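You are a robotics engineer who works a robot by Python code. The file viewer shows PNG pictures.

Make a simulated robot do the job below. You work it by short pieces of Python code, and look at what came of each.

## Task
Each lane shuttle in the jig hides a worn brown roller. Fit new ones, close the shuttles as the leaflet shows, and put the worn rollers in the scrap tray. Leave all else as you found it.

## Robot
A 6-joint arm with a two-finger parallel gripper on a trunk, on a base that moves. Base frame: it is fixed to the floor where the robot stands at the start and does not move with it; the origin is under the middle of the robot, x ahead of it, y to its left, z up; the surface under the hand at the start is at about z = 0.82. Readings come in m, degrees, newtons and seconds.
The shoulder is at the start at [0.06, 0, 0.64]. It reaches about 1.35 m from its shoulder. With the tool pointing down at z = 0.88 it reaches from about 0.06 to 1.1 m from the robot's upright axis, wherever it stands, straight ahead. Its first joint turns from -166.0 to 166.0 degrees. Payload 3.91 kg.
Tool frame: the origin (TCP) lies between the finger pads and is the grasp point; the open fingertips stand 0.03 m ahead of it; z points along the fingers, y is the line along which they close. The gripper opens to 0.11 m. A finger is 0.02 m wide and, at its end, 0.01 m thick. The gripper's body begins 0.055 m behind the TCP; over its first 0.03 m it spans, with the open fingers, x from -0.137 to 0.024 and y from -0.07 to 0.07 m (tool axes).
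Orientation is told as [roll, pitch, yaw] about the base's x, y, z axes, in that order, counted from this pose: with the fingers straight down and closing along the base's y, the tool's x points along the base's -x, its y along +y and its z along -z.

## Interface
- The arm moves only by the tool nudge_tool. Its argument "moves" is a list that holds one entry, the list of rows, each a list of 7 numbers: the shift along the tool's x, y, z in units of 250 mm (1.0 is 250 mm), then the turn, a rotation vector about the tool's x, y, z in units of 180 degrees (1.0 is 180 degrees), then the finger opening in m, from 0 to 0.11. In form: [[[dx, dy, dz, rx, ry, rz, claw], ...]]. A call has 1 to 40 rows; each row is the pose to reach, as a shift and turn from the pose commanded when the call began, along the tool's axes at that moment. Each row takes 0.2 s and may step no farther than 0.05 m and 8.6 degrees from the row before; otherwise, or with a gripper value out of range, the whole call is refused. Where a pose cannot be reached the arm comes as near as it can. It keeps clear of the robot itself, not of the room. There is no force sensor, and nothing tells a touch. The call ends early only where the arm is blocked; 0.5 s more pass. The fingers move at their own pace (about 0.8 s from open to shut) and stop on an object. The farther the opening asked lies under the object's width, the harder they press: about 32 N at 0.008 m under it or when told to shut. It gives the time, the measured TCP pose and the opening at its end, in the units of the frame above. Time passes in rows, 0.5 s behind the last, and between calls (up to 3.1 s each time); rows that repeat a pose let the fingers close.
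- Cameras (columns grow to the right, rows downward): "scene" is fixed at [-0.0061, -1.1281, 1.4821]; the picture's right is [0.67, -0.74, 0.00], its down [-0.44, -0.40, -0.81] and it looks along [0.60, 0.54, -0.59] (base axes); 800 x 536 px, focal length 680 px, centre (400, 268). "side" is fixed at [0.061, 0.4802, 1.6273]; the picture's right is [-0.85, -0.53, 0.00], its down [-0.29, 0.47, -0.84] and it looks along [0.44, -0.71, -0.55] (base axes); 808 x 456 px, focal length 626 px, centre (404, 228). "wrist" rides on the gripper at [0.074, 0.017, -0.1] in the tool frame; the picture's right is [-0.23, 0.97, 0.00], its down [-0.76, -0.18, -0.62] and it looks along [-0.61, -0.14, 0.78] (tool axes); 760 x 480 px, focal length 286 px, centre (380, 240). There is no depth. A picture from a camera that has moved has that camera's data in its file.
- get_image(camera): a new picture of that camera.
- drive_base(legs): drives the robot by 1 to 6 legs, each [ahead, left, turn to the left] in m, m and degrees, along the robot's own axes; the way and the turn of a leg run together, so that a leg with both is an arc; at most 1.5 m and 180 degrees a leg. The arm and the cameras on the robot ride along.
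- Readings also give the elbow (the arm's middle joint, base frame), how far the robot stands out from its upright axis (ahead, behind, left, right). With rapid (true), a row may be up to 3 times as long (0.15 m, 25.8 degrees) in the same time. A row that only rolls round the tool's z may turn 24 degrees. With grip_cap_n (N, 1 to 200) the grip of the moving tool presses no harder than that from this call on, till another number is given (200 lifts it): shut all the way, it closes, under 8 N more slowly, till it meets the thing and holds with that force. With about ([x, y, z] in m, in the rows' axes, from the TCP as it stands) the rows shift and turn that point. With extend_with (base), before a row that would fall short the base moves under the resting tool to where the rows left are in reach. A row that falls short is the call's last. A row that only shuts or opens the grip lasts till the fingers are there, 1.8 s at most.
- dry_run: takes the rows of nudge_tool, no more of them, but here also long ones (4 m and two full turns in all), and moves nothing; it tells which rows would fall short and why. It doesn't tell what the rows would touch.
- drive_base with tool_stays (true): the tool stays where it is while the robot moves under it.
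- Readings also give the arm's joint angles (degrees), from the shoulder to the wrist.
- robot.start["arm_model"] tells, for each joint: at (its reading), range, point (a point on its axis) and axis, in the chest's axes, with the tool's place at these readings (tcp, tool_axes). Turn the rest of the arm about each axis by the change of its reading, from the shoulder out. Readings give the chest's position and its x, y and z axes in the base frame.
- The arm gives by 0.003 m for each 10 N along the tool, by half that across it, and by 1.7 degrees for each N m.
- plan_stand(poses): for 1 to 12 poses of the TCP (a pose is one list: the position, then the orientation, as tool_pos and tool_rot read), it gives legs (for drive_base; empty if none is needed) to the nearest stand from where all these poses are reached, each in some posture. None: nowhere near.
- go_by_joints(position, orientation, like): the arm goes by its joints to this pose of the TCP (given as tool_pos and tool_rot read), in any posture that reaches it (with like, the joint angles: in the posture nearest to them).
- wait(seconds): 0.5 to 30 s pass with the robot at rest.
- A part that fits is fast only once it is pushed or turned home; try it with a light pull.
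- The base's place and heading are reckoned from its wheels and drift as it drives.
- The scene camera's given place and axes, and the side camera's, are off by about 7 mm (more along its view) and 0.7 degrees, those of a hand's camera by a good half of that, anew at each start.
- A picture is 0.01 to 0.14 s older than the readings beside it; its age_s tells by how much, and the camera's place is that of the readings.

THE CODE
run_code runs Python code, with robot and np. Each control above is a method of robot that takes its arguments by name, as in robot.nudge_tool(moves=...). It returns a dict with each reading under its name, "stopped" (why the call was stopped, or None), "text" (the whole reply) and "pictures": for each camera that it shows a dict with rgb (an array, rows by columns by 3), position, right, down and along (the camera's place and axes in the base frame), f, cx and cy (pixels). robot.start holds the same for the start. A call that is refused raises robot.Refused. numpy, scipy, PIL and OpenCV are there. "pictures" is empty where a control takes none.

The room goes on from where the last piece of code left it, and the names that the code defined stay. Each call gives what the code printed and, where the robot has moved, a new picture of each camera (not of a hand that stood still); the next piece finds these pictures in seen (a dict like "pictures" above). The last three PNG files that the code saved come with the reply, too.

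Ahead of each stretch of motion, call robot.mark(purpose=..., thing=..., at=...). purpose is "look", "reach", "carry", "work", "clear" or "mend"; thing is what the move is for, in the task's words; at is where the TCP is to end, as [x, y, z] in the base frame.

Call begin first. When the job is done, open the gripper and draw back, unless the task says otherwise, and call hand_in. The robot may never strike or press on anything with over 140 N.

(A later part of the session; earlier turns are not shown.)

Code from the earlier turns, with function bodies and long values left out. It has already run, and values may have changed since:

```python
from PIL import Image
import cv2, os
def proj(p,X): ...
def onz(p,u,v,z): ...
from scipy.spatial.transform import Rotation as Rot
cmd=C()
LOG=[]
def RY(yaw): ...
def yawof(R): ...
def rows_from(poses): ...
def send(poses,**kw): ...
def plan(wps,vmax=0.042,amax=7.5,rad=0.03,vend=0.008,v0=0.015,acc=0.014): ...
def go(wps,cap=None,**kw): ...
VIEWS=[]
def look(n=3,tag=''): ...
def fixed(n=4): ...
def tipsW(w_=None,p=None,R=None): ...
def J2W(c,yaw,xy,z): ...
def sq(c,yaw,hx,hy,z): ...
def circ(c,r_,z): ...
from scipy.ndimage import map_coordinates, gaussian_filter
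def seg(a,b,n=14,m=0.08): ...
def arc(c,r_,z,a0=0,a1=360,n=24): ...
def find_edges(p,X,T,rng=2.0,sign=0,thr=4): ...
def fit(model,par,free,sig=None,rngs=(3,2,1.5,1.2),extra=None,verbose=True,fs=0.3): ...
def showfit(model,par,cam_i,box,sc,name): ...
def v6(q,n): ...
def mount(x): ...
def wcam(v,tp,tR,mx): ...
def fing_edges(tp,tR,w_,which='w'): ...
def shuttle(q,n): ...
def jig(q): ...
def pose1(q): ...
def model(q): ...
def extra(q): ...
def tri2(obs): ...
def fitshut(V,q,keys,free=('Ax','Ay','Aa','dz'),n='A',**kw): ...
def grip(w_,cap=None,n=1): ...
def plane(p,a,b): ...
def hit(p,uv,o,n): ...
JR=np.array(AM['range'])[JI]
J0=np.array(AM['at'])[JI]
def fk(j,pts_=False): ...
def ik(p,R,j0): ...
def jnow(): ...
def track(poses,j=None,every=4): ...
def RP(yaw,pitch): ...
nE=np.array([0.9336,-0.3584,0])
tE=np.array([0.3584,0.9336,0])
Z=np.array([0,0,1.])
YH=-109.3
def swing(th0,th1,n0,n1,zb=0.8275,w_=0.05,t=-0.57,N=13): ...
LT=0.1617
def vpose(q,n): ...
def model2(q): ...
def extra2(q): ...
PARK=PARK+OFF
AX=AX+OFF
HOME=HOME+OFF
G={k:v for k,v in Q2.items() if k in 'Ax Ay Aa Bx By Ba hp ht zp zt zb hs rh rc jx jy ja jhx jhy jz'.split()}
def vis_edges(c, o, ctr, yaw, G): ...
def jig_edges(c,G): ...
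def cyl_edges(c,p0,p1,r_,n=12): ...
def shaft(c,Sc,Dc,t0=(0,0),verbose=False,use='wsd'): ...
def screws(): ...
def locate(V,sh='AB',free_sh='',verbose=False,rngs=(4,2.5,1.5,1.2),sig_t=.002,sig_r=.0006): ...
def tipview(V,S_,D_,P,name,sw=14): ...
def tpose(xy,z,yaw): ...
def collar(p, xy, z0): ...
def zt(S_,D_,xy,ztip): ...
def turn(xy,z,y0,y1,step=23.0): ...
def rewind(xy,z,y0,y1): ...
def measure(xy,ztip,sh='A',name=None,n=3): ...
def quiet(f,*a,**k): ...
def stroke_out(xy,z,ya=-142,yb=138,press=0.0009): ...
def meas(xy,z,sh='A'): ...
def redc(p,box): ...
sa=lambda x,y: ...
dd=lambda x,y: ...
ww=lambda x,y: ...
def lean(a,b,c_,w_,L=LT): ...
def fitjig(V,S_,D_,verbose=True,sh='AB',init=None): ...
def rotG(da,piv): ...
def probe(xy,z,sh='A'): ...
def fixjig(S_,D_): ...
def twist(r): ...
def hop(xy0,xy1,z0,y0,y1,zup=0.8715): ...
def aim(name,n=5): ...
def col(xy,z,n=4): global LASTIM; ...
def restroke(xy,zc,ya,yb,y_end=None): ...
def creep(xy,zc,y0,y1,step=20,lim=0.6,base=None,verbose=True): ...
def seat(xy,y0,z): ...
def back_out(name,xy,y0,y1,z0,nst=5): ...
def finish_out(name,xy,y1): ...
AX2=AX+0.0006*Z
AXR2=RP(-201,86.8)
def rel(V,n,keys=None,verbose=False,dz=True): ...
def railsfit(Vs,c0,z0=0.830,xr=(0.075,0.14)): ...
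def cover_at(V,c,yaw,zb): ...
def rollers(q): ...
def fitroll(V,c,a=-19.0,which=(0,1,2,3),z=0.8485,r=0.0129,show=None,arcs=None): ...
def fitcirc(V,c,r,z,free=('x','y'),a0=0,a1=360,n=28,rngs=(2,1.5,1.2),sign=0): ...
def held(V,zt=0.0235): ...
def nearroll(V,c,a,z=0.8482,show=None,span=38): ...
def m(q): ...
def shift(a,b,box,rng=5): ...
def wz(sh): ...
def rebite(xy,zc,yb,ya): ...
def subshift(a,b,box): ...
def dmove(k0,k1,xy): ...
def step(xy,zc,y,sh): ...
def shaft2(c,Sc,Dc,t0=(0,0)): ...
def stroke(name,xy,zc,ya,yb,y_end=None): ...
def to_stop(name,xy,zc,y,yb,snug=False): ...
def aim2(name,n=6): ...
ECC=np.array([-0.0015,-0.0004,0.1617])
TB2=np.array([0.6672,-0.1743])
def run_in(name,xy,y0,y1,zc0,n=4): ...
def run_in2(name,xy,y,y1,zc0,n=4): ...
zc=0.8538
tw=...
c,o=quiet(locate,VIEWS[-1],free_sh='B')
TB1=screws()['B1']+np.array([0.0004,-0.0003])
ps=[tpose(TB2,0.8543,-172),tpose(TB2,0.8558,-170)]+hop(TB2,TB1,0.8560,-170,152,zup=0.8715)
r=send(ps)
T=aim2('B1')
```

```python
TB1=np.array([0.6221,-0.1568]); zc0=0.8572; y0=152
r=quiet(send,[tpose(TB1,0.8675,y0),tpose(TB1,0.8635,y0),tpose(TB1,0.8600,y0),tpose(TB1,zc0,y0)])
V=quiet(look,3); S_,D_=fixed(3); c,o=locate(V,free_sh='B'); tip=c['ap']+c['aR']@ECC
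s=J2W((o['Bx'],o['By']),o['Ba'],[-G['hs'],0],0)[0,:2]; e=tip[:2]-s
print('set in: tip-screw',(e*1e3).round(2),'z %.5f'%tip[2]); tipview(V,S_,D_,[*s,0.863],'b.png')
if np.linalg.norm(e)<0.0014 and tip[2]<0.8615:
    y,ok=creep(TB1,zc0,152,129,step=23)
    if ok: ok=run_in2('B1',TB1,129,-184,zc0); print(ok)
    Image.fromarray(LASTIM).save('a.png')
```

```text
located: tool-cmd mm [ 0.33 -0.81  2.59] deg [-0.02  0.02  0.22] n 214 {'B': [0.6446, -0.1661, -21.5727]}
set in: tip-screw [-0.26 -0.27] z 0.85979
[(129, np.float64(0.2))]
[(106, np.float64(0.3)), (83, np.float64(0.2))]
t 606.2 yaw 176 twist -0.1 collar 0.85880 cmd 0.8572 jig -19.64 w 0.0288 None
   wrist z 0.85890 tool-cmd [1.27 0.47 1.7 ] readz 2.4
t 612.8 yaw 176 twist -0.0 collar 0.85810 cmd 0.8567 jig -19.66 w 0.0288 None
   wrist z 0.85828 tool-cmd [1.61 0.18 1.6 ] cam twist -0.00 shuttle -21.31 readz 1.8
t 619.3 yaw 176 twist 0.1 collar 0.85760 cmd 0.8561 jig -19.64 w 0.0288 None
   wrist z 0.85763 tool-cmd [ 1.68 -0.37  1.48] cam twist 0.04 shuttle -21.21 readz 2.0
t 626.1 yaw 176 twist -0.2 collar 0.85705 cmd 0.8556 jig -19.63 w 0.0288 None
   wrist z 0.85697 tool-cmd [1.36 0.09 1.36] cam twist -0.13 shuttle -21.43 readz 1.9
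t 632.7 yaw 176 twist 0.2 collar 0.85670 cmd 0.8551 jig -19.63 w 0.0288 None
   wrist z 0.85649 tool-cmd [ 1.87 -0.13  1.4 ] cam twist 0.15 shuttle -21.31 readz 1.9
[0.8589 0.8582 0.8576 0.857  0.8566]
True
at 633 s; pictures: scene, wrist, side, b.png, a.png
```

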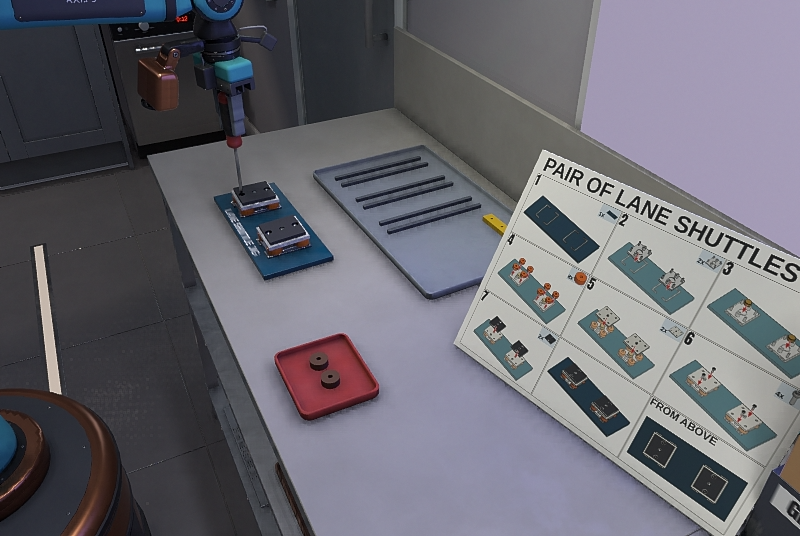

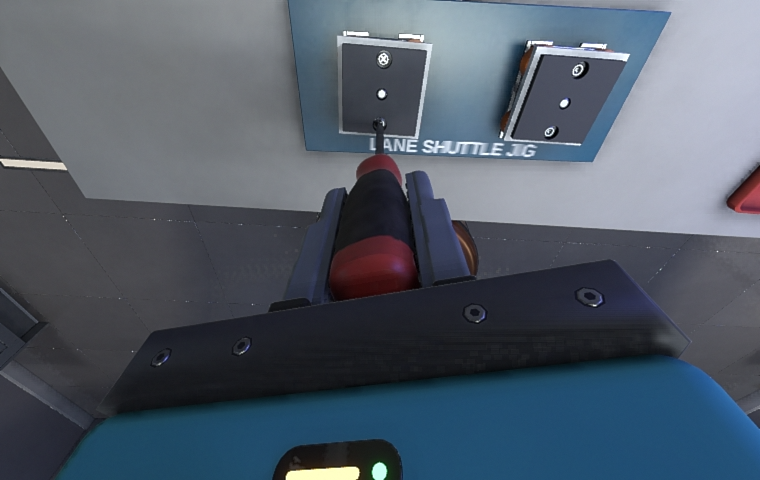

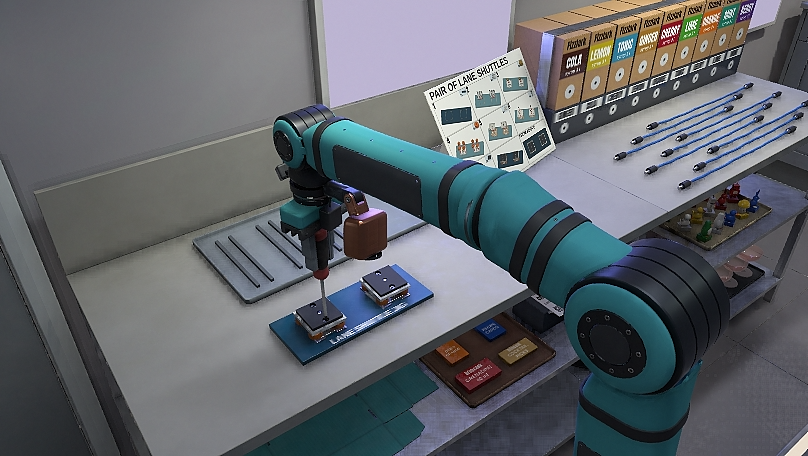

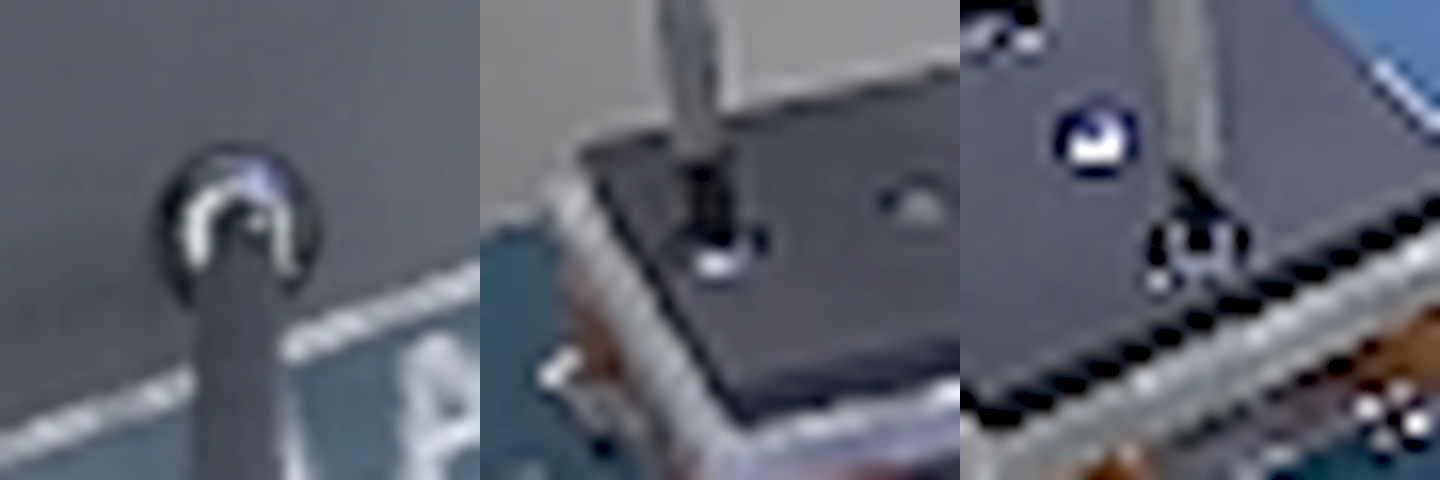

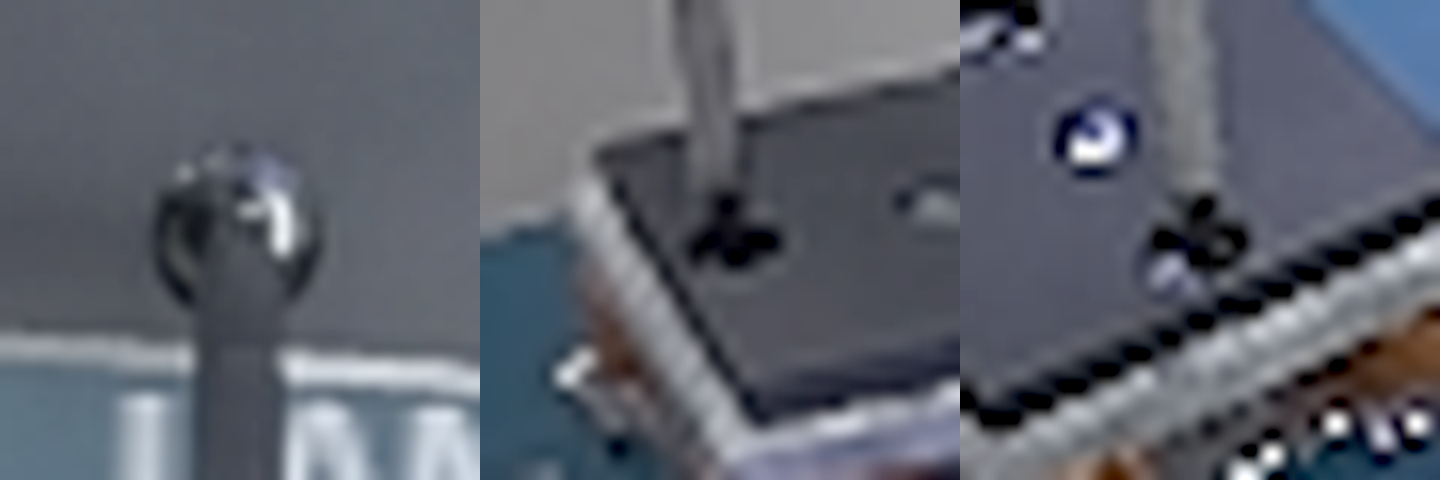

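```python
zc=0.8538
r=quiet(send,restroke(TB1,zc,96,-184,-64)); print(twist(r))
y,ok=creep(TB1,zc,-64,-124,step=15,lim=0.65)
home=not ok
if ok: y,home,snug=to_stop('B1',TB1,zc,-124,-184,True)
tw,r=step(TB1,zc,None,'B')
if home and tw<1.15 and y>-181: tw,r=step(TB1,zc,y-4,'B')
```

```text
0.30000000000001137
[(-79, np.float64(0.3)), (-94, np.float64(0.6)), (-109, np.float64(0.4)), (-124, np.float64(0.5))]
stop [(-134, 0.6), (-144, 0.3), (-154, 0.5), (-164, 1.1)] 0.0288
yaw -164 read twist 1.1 cam twist 1.17 z 0.85623 collar 0.85670 readz 3.1 shuttle -21.89 jig -19.62 w 0.0288
yaw -168 read twist 1.8 cam twist 0.73 z 0.85658 collar 0.85650 readz 3.1 shuttle -23.10 jig -19.63 w 0.0288
at 645 s; pictures: scene, wrist, side
```

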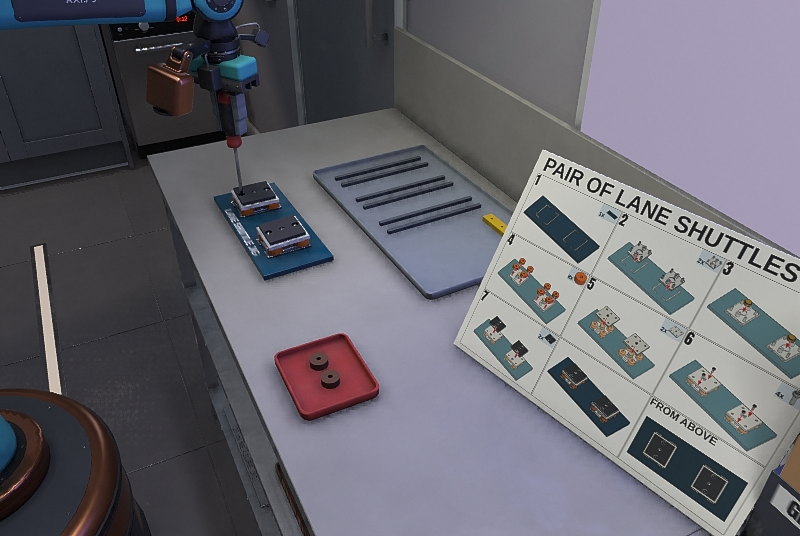

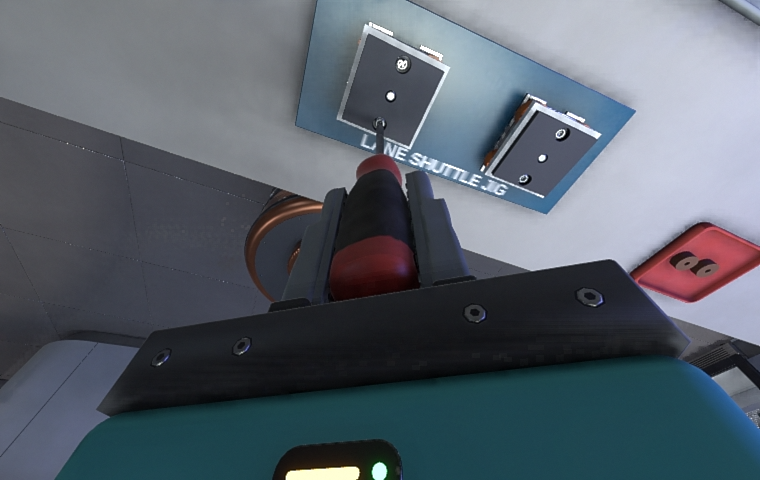

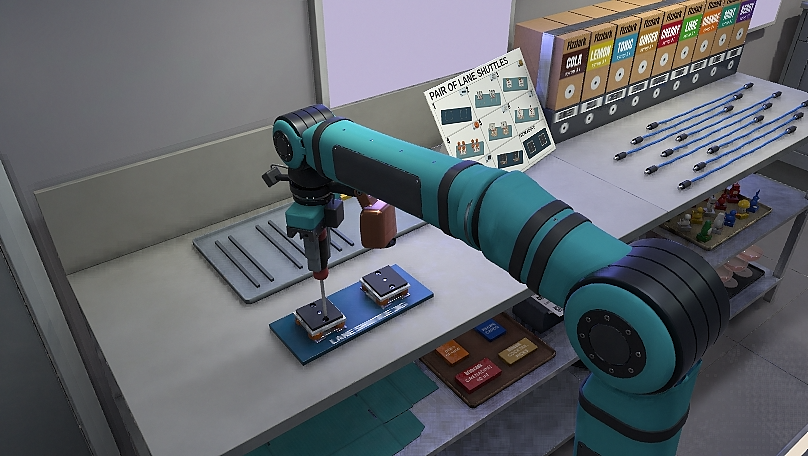

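```python
vs={v.get('tag'):v for v in VIEWS if v.get('tag')}
print(list(vs))
g=lambda im:(255*(im/255.)**0.7).astype(np.uint8)
Image.fromarray(g(vs['over driver']['rgb'])).resize((1520,960),Image.LANCZOS).save('a.png')
ims=[np.array(Image.fromarray(g(v['rgb'][100:320,310:450])).resize((490,770),Image.LANCZOS)) for v in (vs['axial grip'],vs['driver held 2'],VIEWS[-1])]
Image.fromarray(np.hstack(ims)).save('b.png')
i0=[i for i,L in enumerate(LOG) if L['r']['clock']>40.5][0]
for L in LOG[i0:i0+40]: print(L['r']['clock'],L['p'].round(4),yawof(L['R']).round(1),'read',L['r']['tool_rot'],round(L['w'],3),L['r']['width'],L['r']['stopped'])
```

```text
['over padA', 'at padA', 'padA gripped', 'padA reopened', 'padA lifted', 'shuttle A set back', 'over driver', 'driver gripped from above', 'driver over park', 'axial pregrip', 'axial grip', 'hover A1', 'over cover A', 'hoverA', 'atA', 'gripA', 'liftA', 'railA', 'railA2', 'relA', 'overWA', 'atWA', 'gripWA', 'liftWA', 'scrap1', 'overN2', 'gripN2', 'overPA', 'inPA', 'homePA', 'overCA', 'gripCA', 'overGA', 'inGA', 'relGA', 'overGB', 'gripB', 'liftB', 'railB', 'relB', 'overWB', 'liftWB', 'scrap2', 'overN1', 'gripN1', 'overPB', 'inPB', 'homePB', 'overCB', 'gripCB', 'overGB2', 'inGB', 'relGB', 'pre driver 2', 'pre driver 3', 'driver held 2']
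44.3 [ 0.5724 -0.2986  1.0297] [  0.   0. 162.] read [0.1, -0.2, 162.0] 0.0 0.0328 None
45.5 [ 0.5733 -0.2962  1.0177] [  0.   0. 162.] read [-0.2, -0.2, 162.0] 0.0 0.0328 None
47.8 [ 0.5714 -0.2965  1.0177] [  0.   0. -30.] read [0.0, 0.2, -30.2] 0.0 0.0328 None
50.0 [ 0.5733 -0.2966  1.0177] [  0.   0. 138.] read [-0.3, -0.2, 138.1] 0.0 0.0328 None
54.0 [ 0.5733 -0.2962  1.0307] [  0.   0. 162.] read [0.0, -0.3, 162.0] 0.0 0.0328 None
58.2 [ 0.5733 -0.2966  1.0182] [  0.   0. 138.] read [-0.1, -0.2, 138.1] 0.0 0.0328 None
64.7 [ 0.5733 -0.2966  1.0183] [  0.   0. 138.] read [-0.3, 0.2, 138.1] 0.0 0.0328 None
71.3 [ 0.5733 -0.2966  1.0189] [  0.   0. 138.] read [-0.1, -0.1, 138.1] 0.0 0.0328 None
77.9 [ 0.5733 -0.2966  1.0194] [  0.   0. 138.] read [0.0, 0.0, 138.0] 0.0 0.0328 None
84.4 [ 0.5733 -0.2966  1.02  ] [  0.   0. 138.] read [-0.2, 0.0, 138.0] 0.0 0.0327 None
91.0 [ 0.5733 -0.2966  1.0203] [  0.   0. 138.] read [0.1, -0.1, 137.9] 0.0 0.0001 None
93.3 [ 0.5885 -0.3446  1.0158] [ -7.3 -16.3 134.2] read [-7.2, -16.0, 134.3] 0.056 0.056 None
93.8 [ 0.5885 -0.3446  1.0158] [ -7.3 -16.3 134.2] read [-7.3, -16.4, 134.4] 0.0 0.0291 None
95.7 [ 0.5718 -0.2971  1.024 ] [  0.   0. 132.] read [-0.1, -0.1, 132.3] 0.0 0.029 None
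96.7 [ 0.5718 -0.2971  1.037 ] [  0.   0. 132.] read [-0.1, -0.2, 132.3] 0.0 0.029 None
98.7 [ 0.5714 -0.2968  1.0211] [ 0.  0. 40.] read [-0.1, 0.3, 40.0] 0.0 0.029 None
99.4 [ 0.5714 -0.2969  1.0211] [ 0.  0. 48.] read [-0.1, 0.2, 47.6] 0.0 0.029 None
100.1 [ 0.5713 -0.297   1.0211] [ 0.  0. 56.] read [-0.2, 0.2, 55.0] 0.0 0.029 None
100.9 [ 0.5713 -0.2971  1.0211] [ 0.  0. 64.] read [-0.2, 0.1, 62.4] 0.0 0.029 None
101.7 [ 0.5713 -0.297   1.0234] [ 0.  0. 57.] read [-0.2, 0.1, 57.0] 0.0 0.0291 None
102.4 [ 0.5713 -0.2971  1.0234] [ 0.  0. 64.] read [-0.3, 0.1, 62.6] 0.0 0.0291 None
103.0 [ 0.5713 -0.2971  1.0254] [ 0.  0. 63.] read [-0.1, -0.1, 61.9] 0.0 0.0291 None
104.4 [ 0.5714 -0.2968  1.0211] [ 0.  0. 38.] read [-0.3, 0.0, 37.9] 0.0 0.0291 None
105.2 [ 0.5715 -0.2967  1.0211] [ 0.  0. 24.] read [-0.2, -0.2, 24.0] 0.0 0.0291 None
106.0 [ 0.5716 -0.2966  1.0211] [ 0.  0. 10.] read [0.0, -0.2, 10.3] 0.0 0.0291 None
108.1 [ 0.5726 -0.2973  1.0208] [   0.    0. -132.] read [-0.1, -0.2, -132.0] 0.0 0.0291 None
110.4 [ 0.5714 -0.2968  1.0211] [ 0.  0. 40.] read [0.0, -0.1, 39.8] 0.0 0.0291 None
111.1 [ 0.5713 -0.297   1.0211] [ 0.  0. 52.] read [0.1, -0.1, 51.9] 0.0 0.0291 None
111.9 [ 0.5713 -0.2971  1.0211] [ 0.  0. 62.] read [-0.1, 0.1, 62.0] 0.0 0.0291 None
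112.7 [ 0.5713 -0.2972  1.0211] [ 0.  0. 72.] read [0.0, 0.1, 71.8] 0.0 0.0291 None
113.4 [ 0.5714 -0.2973  1.0211] [ 0.  0. 84.] read [0.1, 0.0, 83.7] 0.0 0.0291 None
114.1 [ 0.5714 -0.2975  1.0211] [ 0.  0. 98.] read [-0.2, -0.1, 97.9] 0.0 0.0291 None
114.8 [ 0.5716 -0.2976  1.0211] [  0.   0. 114.] read [0.1, -0.2, 113.7] 0.0 0.0291 None
115.5 [ 0.5718 -0.2977  1.0211] [  0.   0. 132.] read [0.1, -0.2, 131.8] 0.0 0.0291 None
119.9 [ 0.6166 -0.3138  1.0332] [  0.   0. 162.] read [0.1, -0.3, 162.2] 0.0 0.0291 None
124.3 [ 0.617  -0.3131  1.0186] [  0.   0. 138.] read [-0.1, 0.0, 138.2] 0.0 0.0291 None
130.8 [ 0.617  -0.3131  1.0196] [  0.   0. 138.] read [-0.2, 0.0, 138.2] 0.0 0.0291 None
137.3 [ 0.617  -0.3131  1.02  ] [  0.   0. 138.] read [-0.1, 0.1, 138.5] 0.0 0.0291 None
143.8 [ 0.617  -0.3131  1.0206] [  0.   0. 138.] read [-0.1, -0.2, 138.3] 0.0 0.0291 None
150.5 [ 0.617  -0.3131  1.0212] [  0.   0. 138.] read [-0.1, -0.1, 138.3] 0.0 0.0291 None
at 645 s; pictures: a.png, b.png
```

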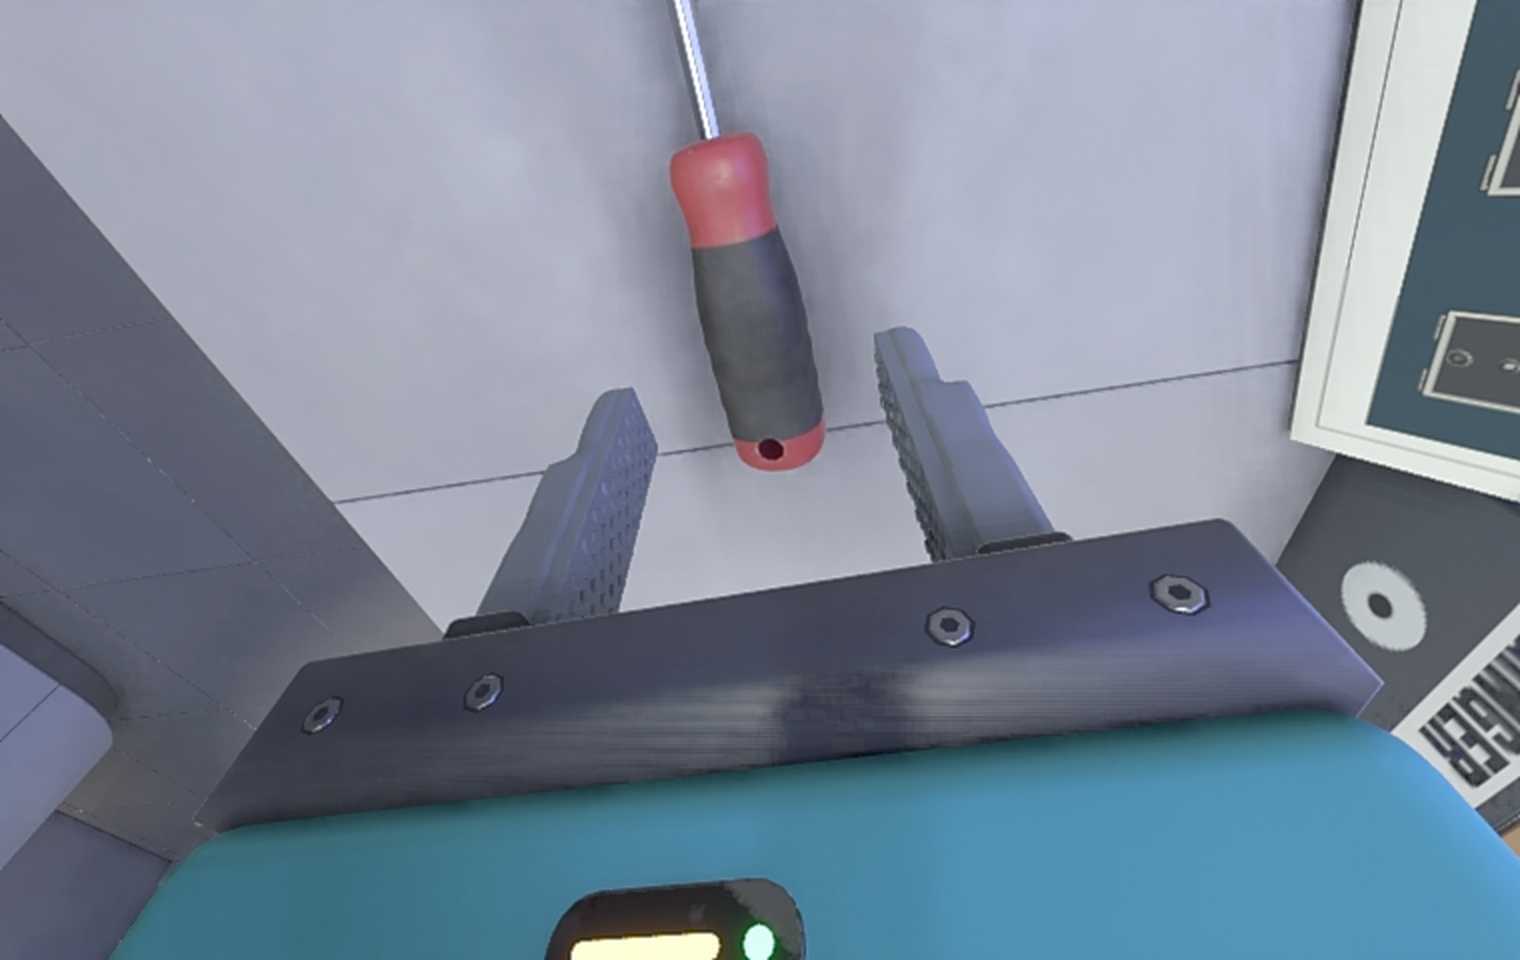

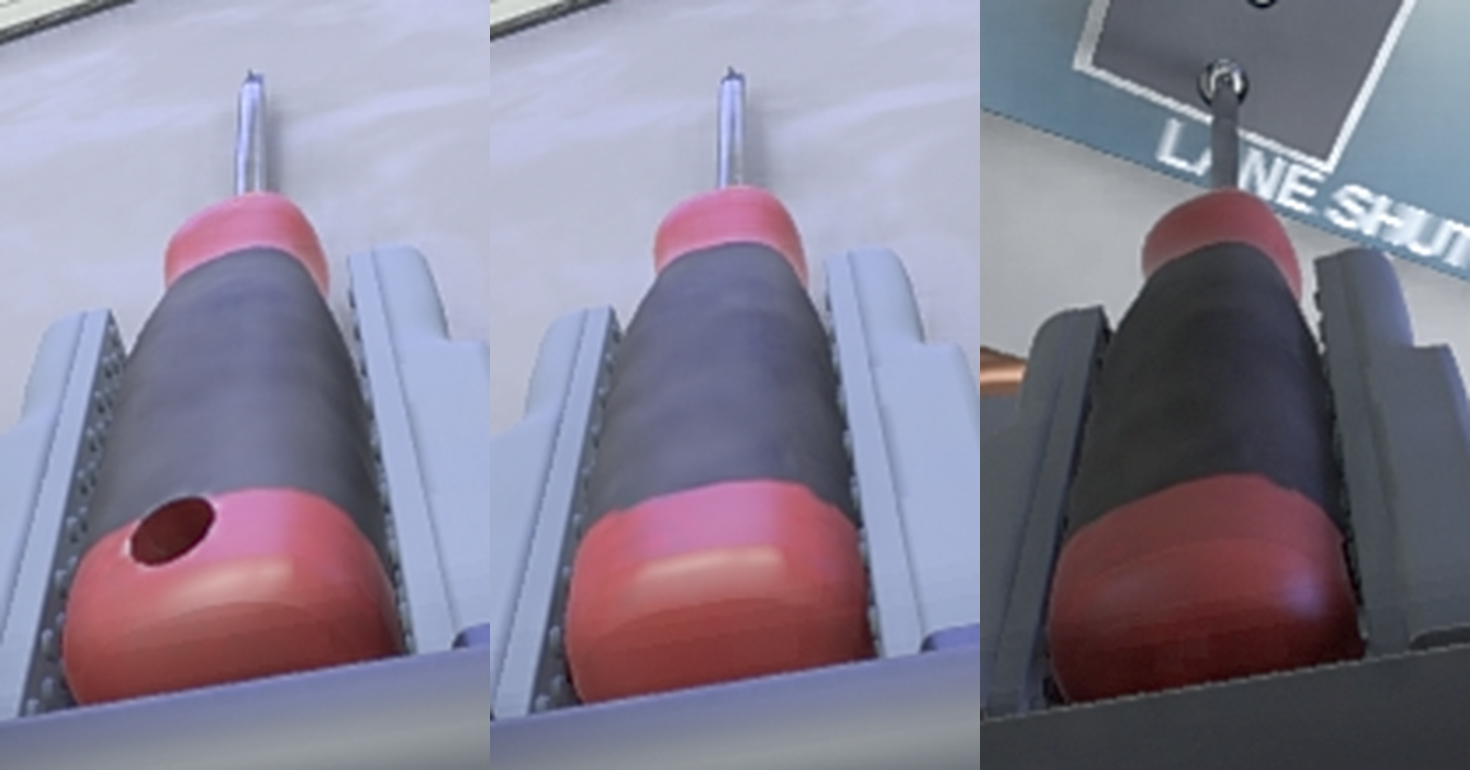

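```python
def enh(v,box,sc,s1=1.0,s2=9,gain=14):
    x0,y0,x1,y1=box; im=np.log(v['rgb'][y0:y1,x0:x1].astype(np.float32).mean(2)+5)
    d=cv2.GaussianBlur(im,(0,0),s1)-cv2.GaussianBlur(im,(0,0),s2)
    return cv2.resize(np.clip(128+d*128*gain,0,255).astype(np.uint8),None,fx=sc,fy=sc,interpolation=cv2.INTER_CUBIC)
box=(320,150,430,305)
Image.fromarray(np.hstack([enh(vs[k],box,4.5,s2=4) for k in('axial grip','driver held 2','pre driver 3')])).save('a.png')
Image.fromarray(vs['driver gripped from above']['rgb'][40:300,290:470]).resize((720,1040),Image.LANCZOS).save('b.png')
ims=[np.array(Image.fromarray(vs[k]['rgb'][145:305,320:430]).resize((495,720),Image.LANCZOS)) for k in('axial pregrip','axial grip','pre driver 3')]
Image.fromarray(np.hstack(ims)).save('c.png')
```

```text
at 645 s; pictures: a.png, b.png, c.png
```

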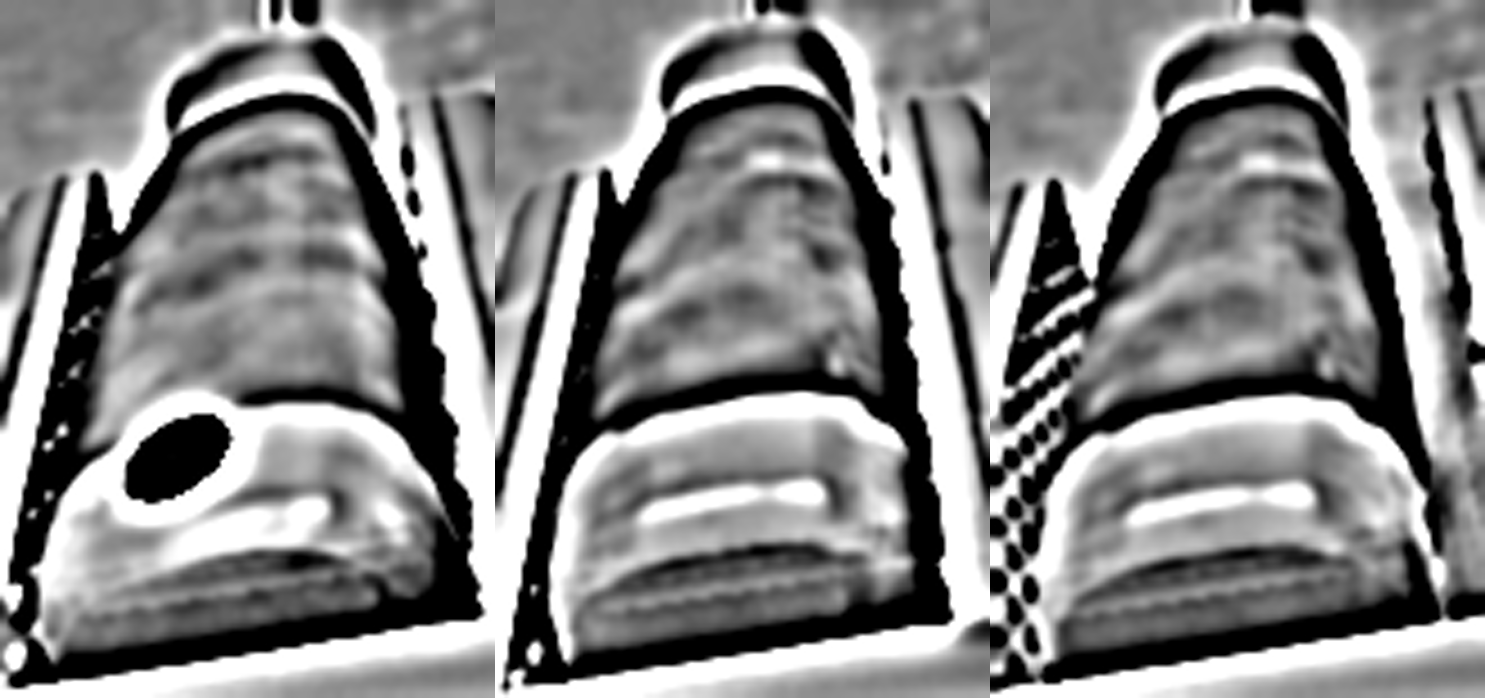

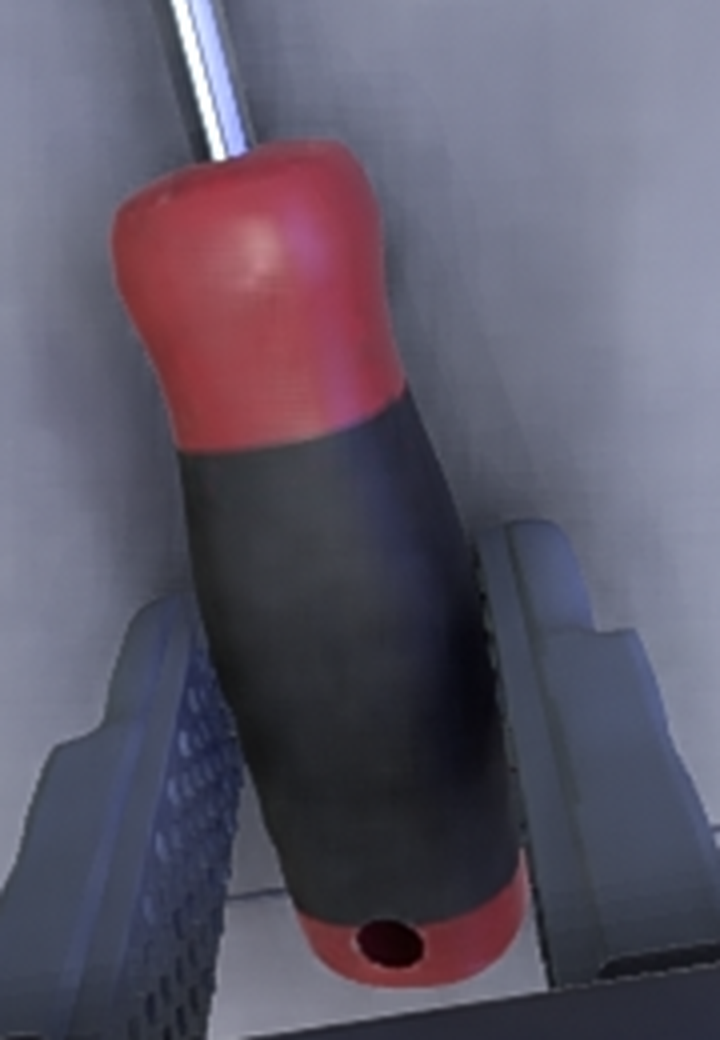

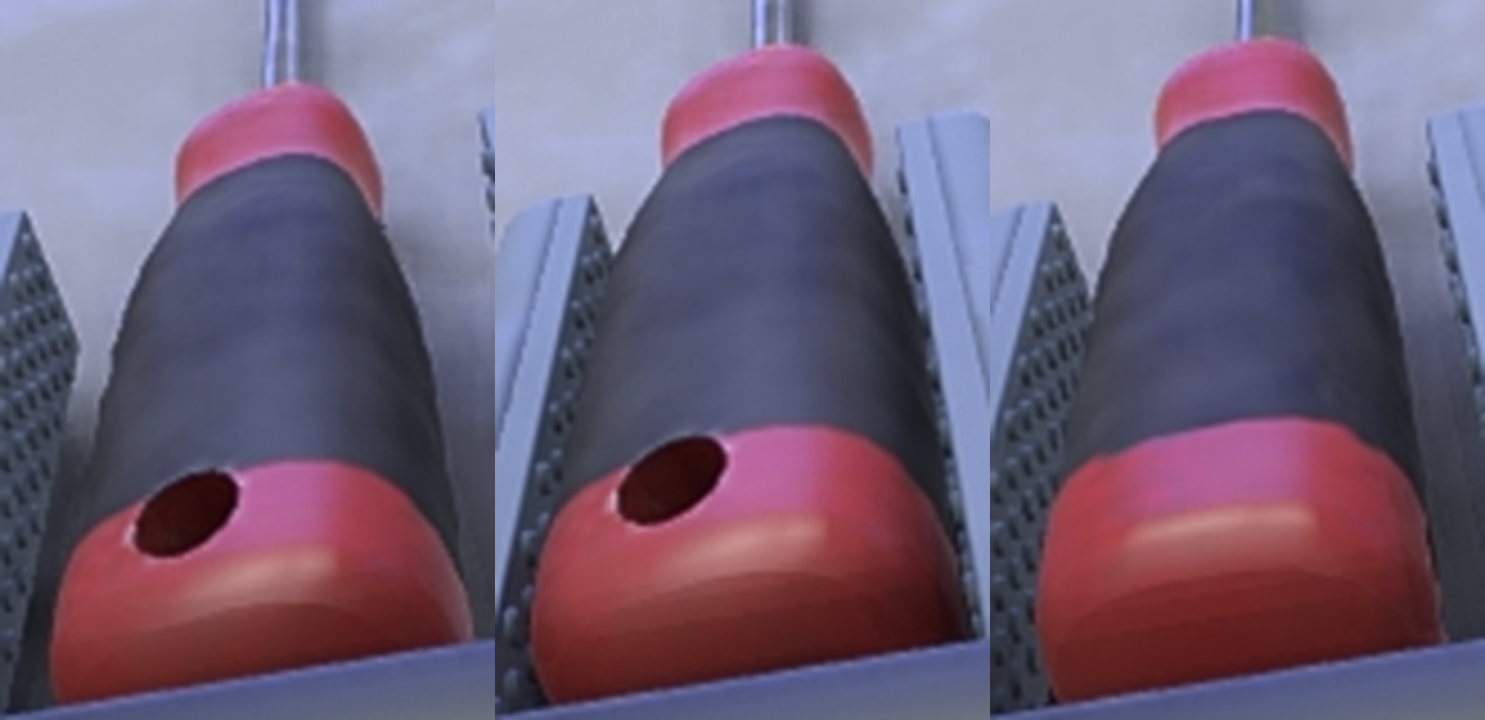

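```python
from scipy.ndimage import gaussian_filter
r0=lambda z: np.interp(z,[-0.027,-0.01,0.005,0.02,0.035],[0.0138,0.0146,0.0146,0.0132,0.0112])
def unwrap(v,H,off=(0,0,0),n=3.2,axial=True):
    ZZ,TH=np.meshgrid(np.arange(0.036,-0.030,-0.0002),np.radians(np.arange(-180,180,1.0)),indexing='ij')
    rr=r0(ZZ)*(abs(np.cos(TH))**n+abs(np.sin(TH))**n)**(-1/n); ph=TH+np.radians(H)
    if axial: P=np.stack([rr*np.cos(ph),rr*np.sin(ph),ZZ],-1)+off; N=np.stack([np.cos(ph),np.sin(ph),0*ph],-1)
    else: P=np.stack([ZZ,rr*np.sin(ph),-rr*np.cos(ph)],-1)+off; N=np.stack([0*ph,np.sin(ph),-np.cos(ph)],-1)
    X=v['tp']+P@v['tR'].T; d=v['position']-X; d/=np.linalg.norm(d,axis=-1,keepdims=True); cs=(d*(N@v['tR'].T)).sum(-1)
    q=proj(v,X)-0.5; L=np.log(v['rgb'].astype(np.float32)[...,:2].mean(2)+5)
    im=map_coordinates(gaussian_filter(L,0.6),[q[...,1],q[...,0]],order=3); m=(cs>0.22)&(ZZ>-0.024)&(ZZ<0.031)
    lo=gaussian_filter(im*m,(22,3))/np.maximum(gaussian_filter(m*1.,(22,3)),1e-3)
    return (im-lo)*m,m,im
U0,m0,I0=unwrap(vs['axial grip'],-20); U1,m1,I1=unwrap(vs['pre driver 3'],-96); U2,m2,I2=unwrap(vs['driver gripped from above'],-20,(0,0,0.019),axial=False)
sh=lambda U: np.clip(128+U*128*22,0,255).astype(np.uint8)
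Image.fromarray(cv2.resize(np.vstack([sh(U0),sh(U1),sh(U2)]),None,fx=3.5,fy=1.1)).save('a.png')
sc=lambda I: np.clip((I-3.3)*150,0,255).astype(np.uint8)
Image.fromarray(cv2.resize(np.vstack([sc(I0),sc(I1),sc(I2)]),None,fx=3.5,fy=1.1)).save('b.png')
```

```text
at 645 s; pictures: a.png, b.png
```

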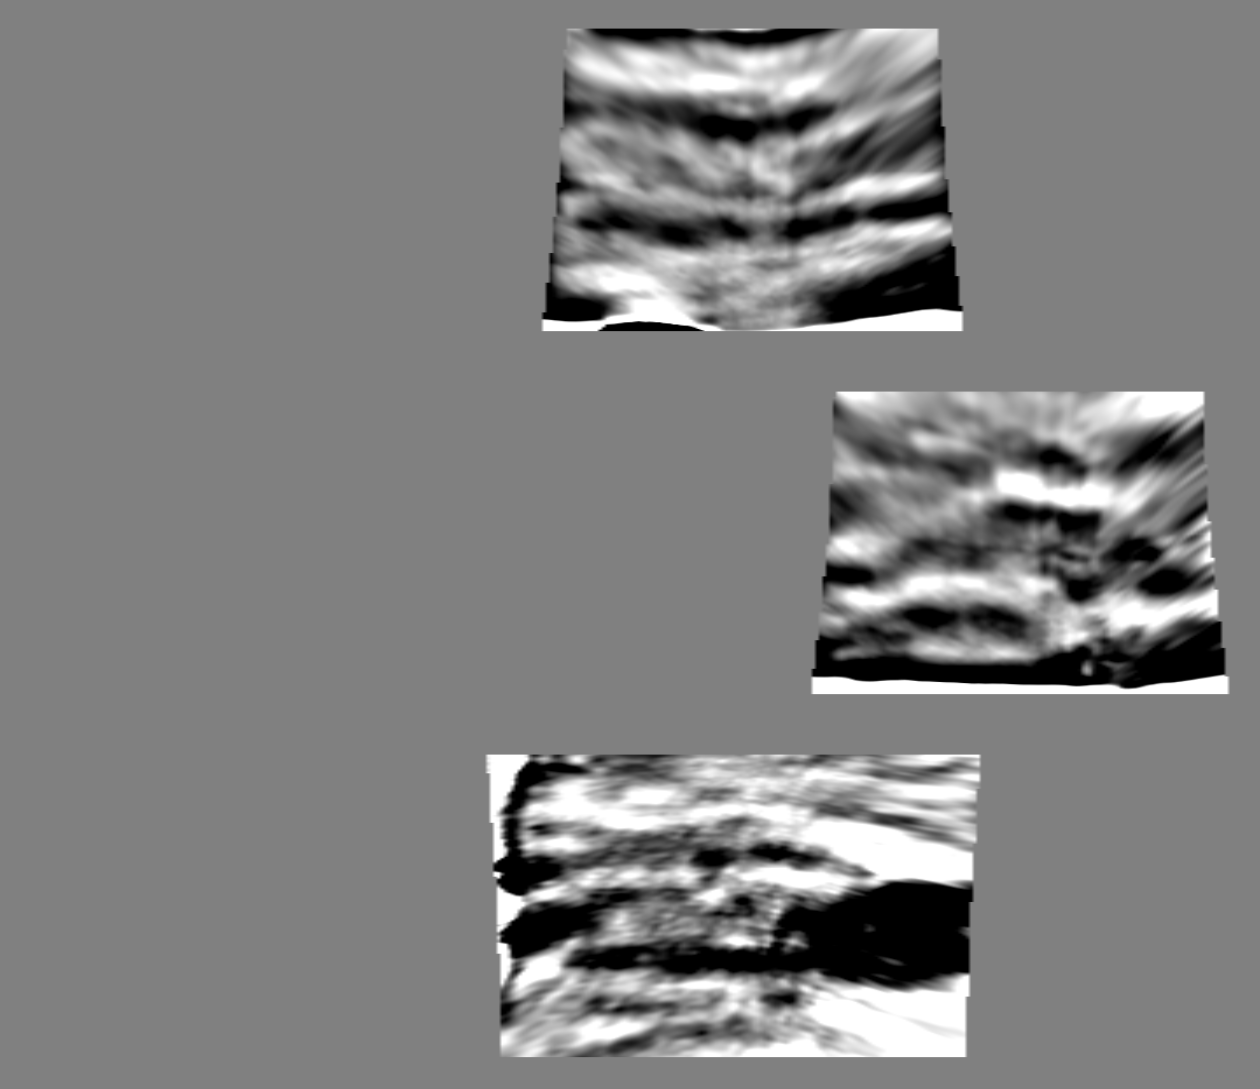

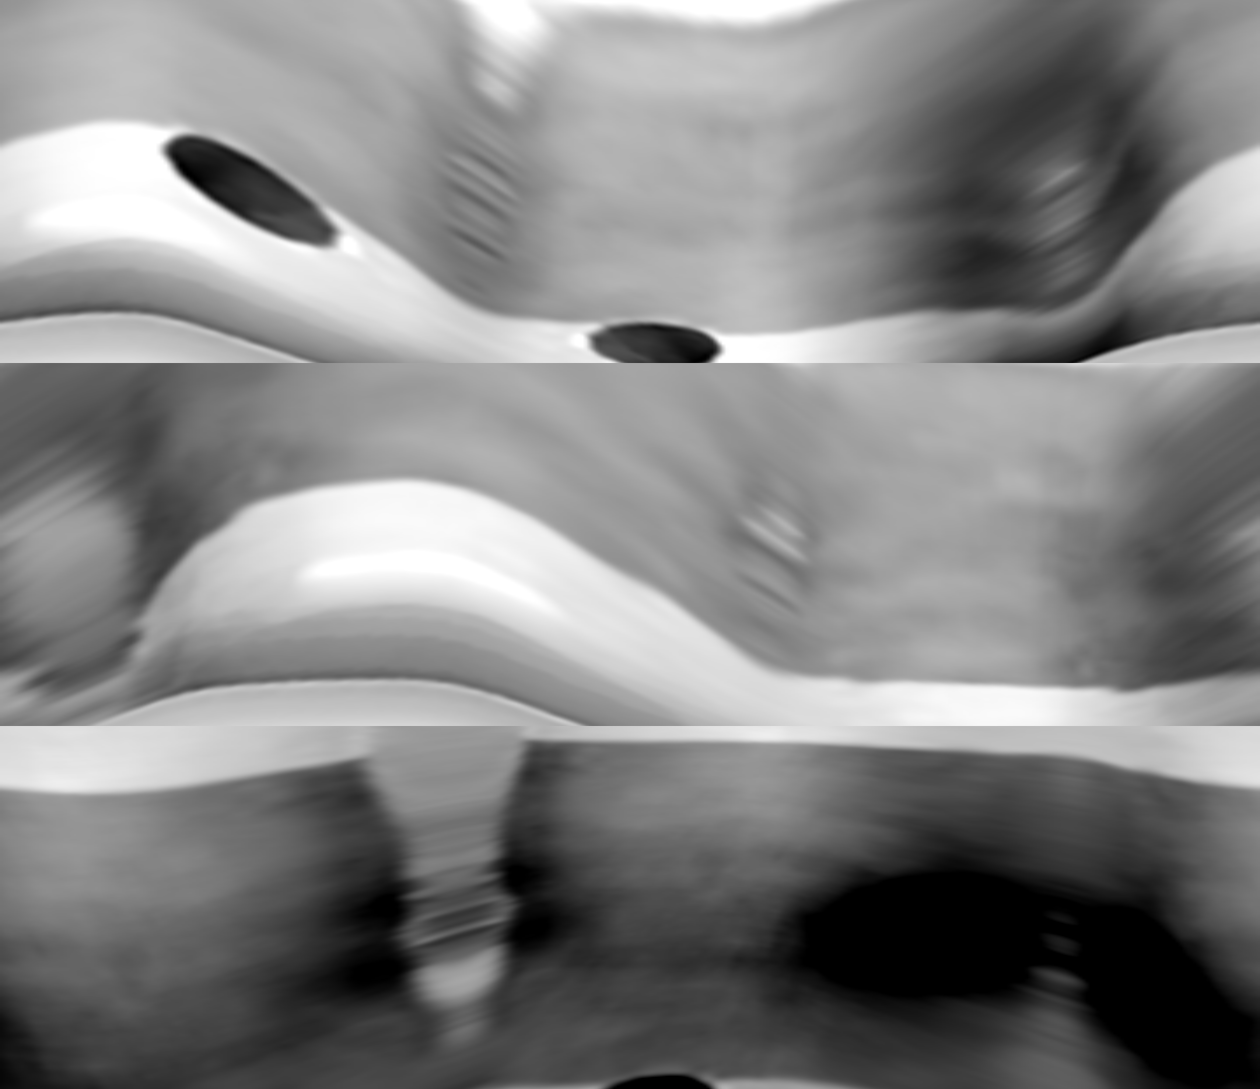

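```python
print(nE,tE,AX2@nE,AX2@tE,HOME,YH,PARK@nE)
# length of the handle behind the TCP, from the first view from above
v=vs['over driver']
for nm,px in(('rear end',(777/2,471/2)),('grey rear',(775/2,436/2)),('grey front',(735/2,243/2)),('collar front',(715/2,137/2))):
    P=onz(v,*px,0.8365 if nm in('rear end','collar front') else 0.849); print(nm,P,(P-HOME)@np.array([np.cos(np.radians(70.7)),np.sin(np.radians(70.7)),0]))
def Raxis(a,deg): return Rot.from_rotvec(np.array(a)/np.linalg.norm(a)*np.radians(deg)).as_matrix()
aD=nE*np.cos(np.radians(3))-Z*np.sin(np.radians(3))
PP_,AL=16,76
RS=Raxis(aD,-AL)@RP(-201,PP_-3)
Gp=0.496*nE-0.57*tE+0.8385*Z
TS=Gp-RS[:,2]*0.021
dH=np.array([np.cos(np.radians(YH+180)),np.sin(np.radians(YH+180)),0])
RH=RP(YH,PP_-3); GH=np.r_[HOME[:2],0.8385]-0.034*dH; TH_=GH-RH[:,2]*0.021
AX3=AX2-0.021*nE+0.0004*Z; AXR3=RP(-201,87.2)@Rot.from_euler('z',6,degrees=True).as_matrix()
print('RS axes',RS.T.round(2))
sv=(cmd.p.copy(),cmd.R.copy(),cmd.w)
j0=np.array([85,17,115,106,69,45.]); cmd.p,cmd.R,cmd.w=AX3,AXR3,0.046
psS=plan([(AX3+0.035*Z-0.01*nE,RP(-201,84),0.05),(TS-RS[:,2]*0.06+0.03*Z-0.02*nE,RS,0.05),(TS-RS[:,2]*0.03,RS,0.046),(TS,RS,0.044)],rad=0.02,amax=8)
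j=track(psS,j0,every=2)
cmd.p,cmd.R=TS,RS
psH=plan([(TS+0.03*Z,RS,0),(np.array([0.31,-0.80,0.93]),Raxis(aD,-25)@RP(-180,PP_-3),0),(TH_+0.05*Z,RH,0),(TH_,RH,0)],rad=0.03,amax=8)
j=track(psH,j,every=2)
cmd.p,cmd.R,cmd.w=sv
print(JR)
```

```text
[ 0.9336 -0.3584  0.    ] [0.3584 0.9336 0.    ] 0.5465741574399999 -0.5682817663999999 [ 0.3876 -0.9556  0.856 ] -109.3 0.55057439552
rear end [ 0.3673 -1.0038  0.8365] -0.052203032106363005
grey rear [ 0.3786 -0.9828  0.849 ] -0.028638910672774447
grey front [ 0.4    -0.9261  0.849 ] 0.03199692651502918
collar front [ 0.4073 -0.9048  0.8365] 0.05440510123060858
RS axes [[ 1.   -0.1   0.02]
 [-0.04 -0.24  0.97]
 [-0.09 -0.97 -0.25]]
0 [ 0.281 -0.717  0.857] [ 87.  15. 116. 102.  69.  50.] dj 5 
2 [ 0.274 -0.703  0.873] [ 87.  10. 117.  99.  58.  45.] dj 7 
4 [ 0.269 -0.69   0.876] [ 84.   5. 120.  99.  43.  37.] dj 7 
6 [ 0.264 -0.676  0.879] [ 81.   1. 123. 102.  28.  26.] dj 8 
8 [ 0.26  -0.661  0.881] [ 77.  -2. 125. 123.  14.  -1.] dj 18 
10 [ 0.255 -0.647  0.884] [ 72.  -4. 128. 206.  12. -90.] dj 49 BAD
11 [ 0.253 -0.64   0.885] [  69.   -4.  129.  226.   18. -114.] dj 24 BAD
12 [ 0.251 -0.635  0.886] [  67.   -4.  130.  234.   26. -125.] dj 11 BAD
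13 [ 0.25  -0.633  0.884] [  65.   -3.  130.  237.   35. -132.] dj 8 BAD
14 [ 0.259 -0.652  0.861] [  64.    1.  129.  235.   38. -129.] dj 4 BAD
15 [ 0.262 -0.676  0.847] [  65.    4.  128.  232.   38. -126.] dj 3 BAD
16 [ 0.261 -0.69   0.844] [  66.    5.  127.  231.   37. -126.] dj 1 BAD
0 [ 0.261 -0.69   0.865] [  66.    4.  126.  234.   36. -129.] dj 3 BAD
1 [ 0.266 -0.702  0.879] [  67.    4.  122.  243.   30. -139.] dj 10 BAD
2 [ 0.272 -0.716  0.887] [  67.    4.  118.  263.   23. -160.] dj 21 BAD
3 [ 0.279 -0.731  0.895] [  68.    5.  113.  293.   20. -191.] dj 31 BAD
4 [ 0.286 -0.747  0.903] [  69.    7.  107.  321.   24. -219.] dj 28 BAD
5 [ 0.293 -0.763  0.911] [  70.    9.  102.  339.   31. -237.] dj 18 BAD
6 [ 0.3   -0.779  0.919] [  71.   12.   95.  349.   41. -247.] dj 10 BAD
7 [ 0.307 -0.795  0.925] [  72.   15.   89.  355.   50. -253.] dj 10 BAD
8 [ 0.314 -0.814  0.927] [  73.   19.   83.  359.   56. -261.] dj 8 BAD
9 [ 0.321 -0.834  0.926] [  73.   22.   79.  363.   61. -270.] dj 9 BAD
10 [ 0.328 -0.854  0.924] [  74.   25.   74.  365.   66. -278.] dj 8 BAD
11 [ 0.335 -0.874  0.922] [  74.   29.   68.  367.   72. -285.] dj 7 BAD
12 [ 0.342 -0.894  0.92 ] [  74.   33.   61.  368.   78. -292.] dj 7 BAD
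13 [ 0.349 -0.915  0.917] [  74.   37.   54.  369.   85. -299.] dj 7 BAD
14 [ 0.355 -0.935  0.915] [  74.   43.   45.  369.   92. -305.] dj 9 BAD
15 [ 0.362 -0.955  0.913] [  74.   49.   33.  369.  102. -311.] dj 12 BAD
16 [ 0.369 -0.974  0.91 ] [  74.   61.    9.  369.  115. -315.] dj 23 BAD
17 [ 0.374 -0.989  0.9  ] [  74.   62.    9.  369.  113. -321.] dj 6 BAD
18 [ 0.375 -0.992  0.873] [  74.   63.    9.  369.  113. -321.] dj 1 BAD
19 [ 0.375 -0.992  0.859] [  74.   64.    9.  368.  114. -321.] dj 1 BAD
[[-164.  164.]
 [ -84.  118.]
 [   2.  147.]
 [-164.  164.]
 [-115.  115.]
 [-172.  172.]]
at 645 s; pictures: none, as the robot has not moved
```

```python
import inspect
for cname in ['scene','side','wrist']:
    r=robot.get_image(camera=cname)
    pic=r['pictures'][cname]
    Image.fromarray(np.asarray(pic['rgb']).astype(np.uint8)).save(cname+'_now.png')
print({k:v for k,v in r.items() if k not in ('pictures',)})
print(JR, J0)
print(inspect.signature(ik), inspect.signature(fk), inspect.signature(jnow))
print(HOME,YH,PARK,AX,AX2,AXR2)
print([ (i,v.get('tag')) if isinstance(v,dict) else (i,type(v)) for i,v in enumerate(VIEWS)][:30])
```

```text
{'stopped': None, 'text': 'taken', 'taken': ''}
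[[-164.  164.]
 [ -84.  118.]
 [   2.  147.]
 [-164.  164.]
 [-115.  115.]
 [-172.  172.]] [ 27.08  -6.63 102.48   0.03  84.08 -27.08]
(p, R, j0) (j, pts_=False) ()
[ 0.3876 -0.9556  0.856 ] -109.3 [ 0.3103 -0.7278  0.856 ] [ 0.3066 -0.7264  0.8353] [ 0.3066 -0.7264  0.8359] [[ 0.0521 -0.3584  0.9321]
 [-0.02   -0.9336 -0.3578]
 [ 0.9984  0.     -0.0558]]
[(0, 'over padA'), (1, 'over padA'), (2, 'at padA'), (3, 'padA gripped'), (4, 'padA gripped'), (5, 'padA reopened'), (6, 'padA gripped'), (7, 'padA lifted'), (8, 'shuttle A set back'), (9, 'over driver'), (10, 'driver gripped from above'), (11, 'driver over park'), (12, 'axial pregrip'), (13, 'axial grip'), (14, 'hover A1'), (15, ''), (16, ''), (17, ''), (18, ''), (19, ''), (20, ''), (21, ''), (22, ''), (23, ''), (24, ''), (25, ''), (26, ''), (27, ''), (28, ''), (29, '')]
at 645 s; pictures: scene_now.png, side_now.png, wrist_now.png
```

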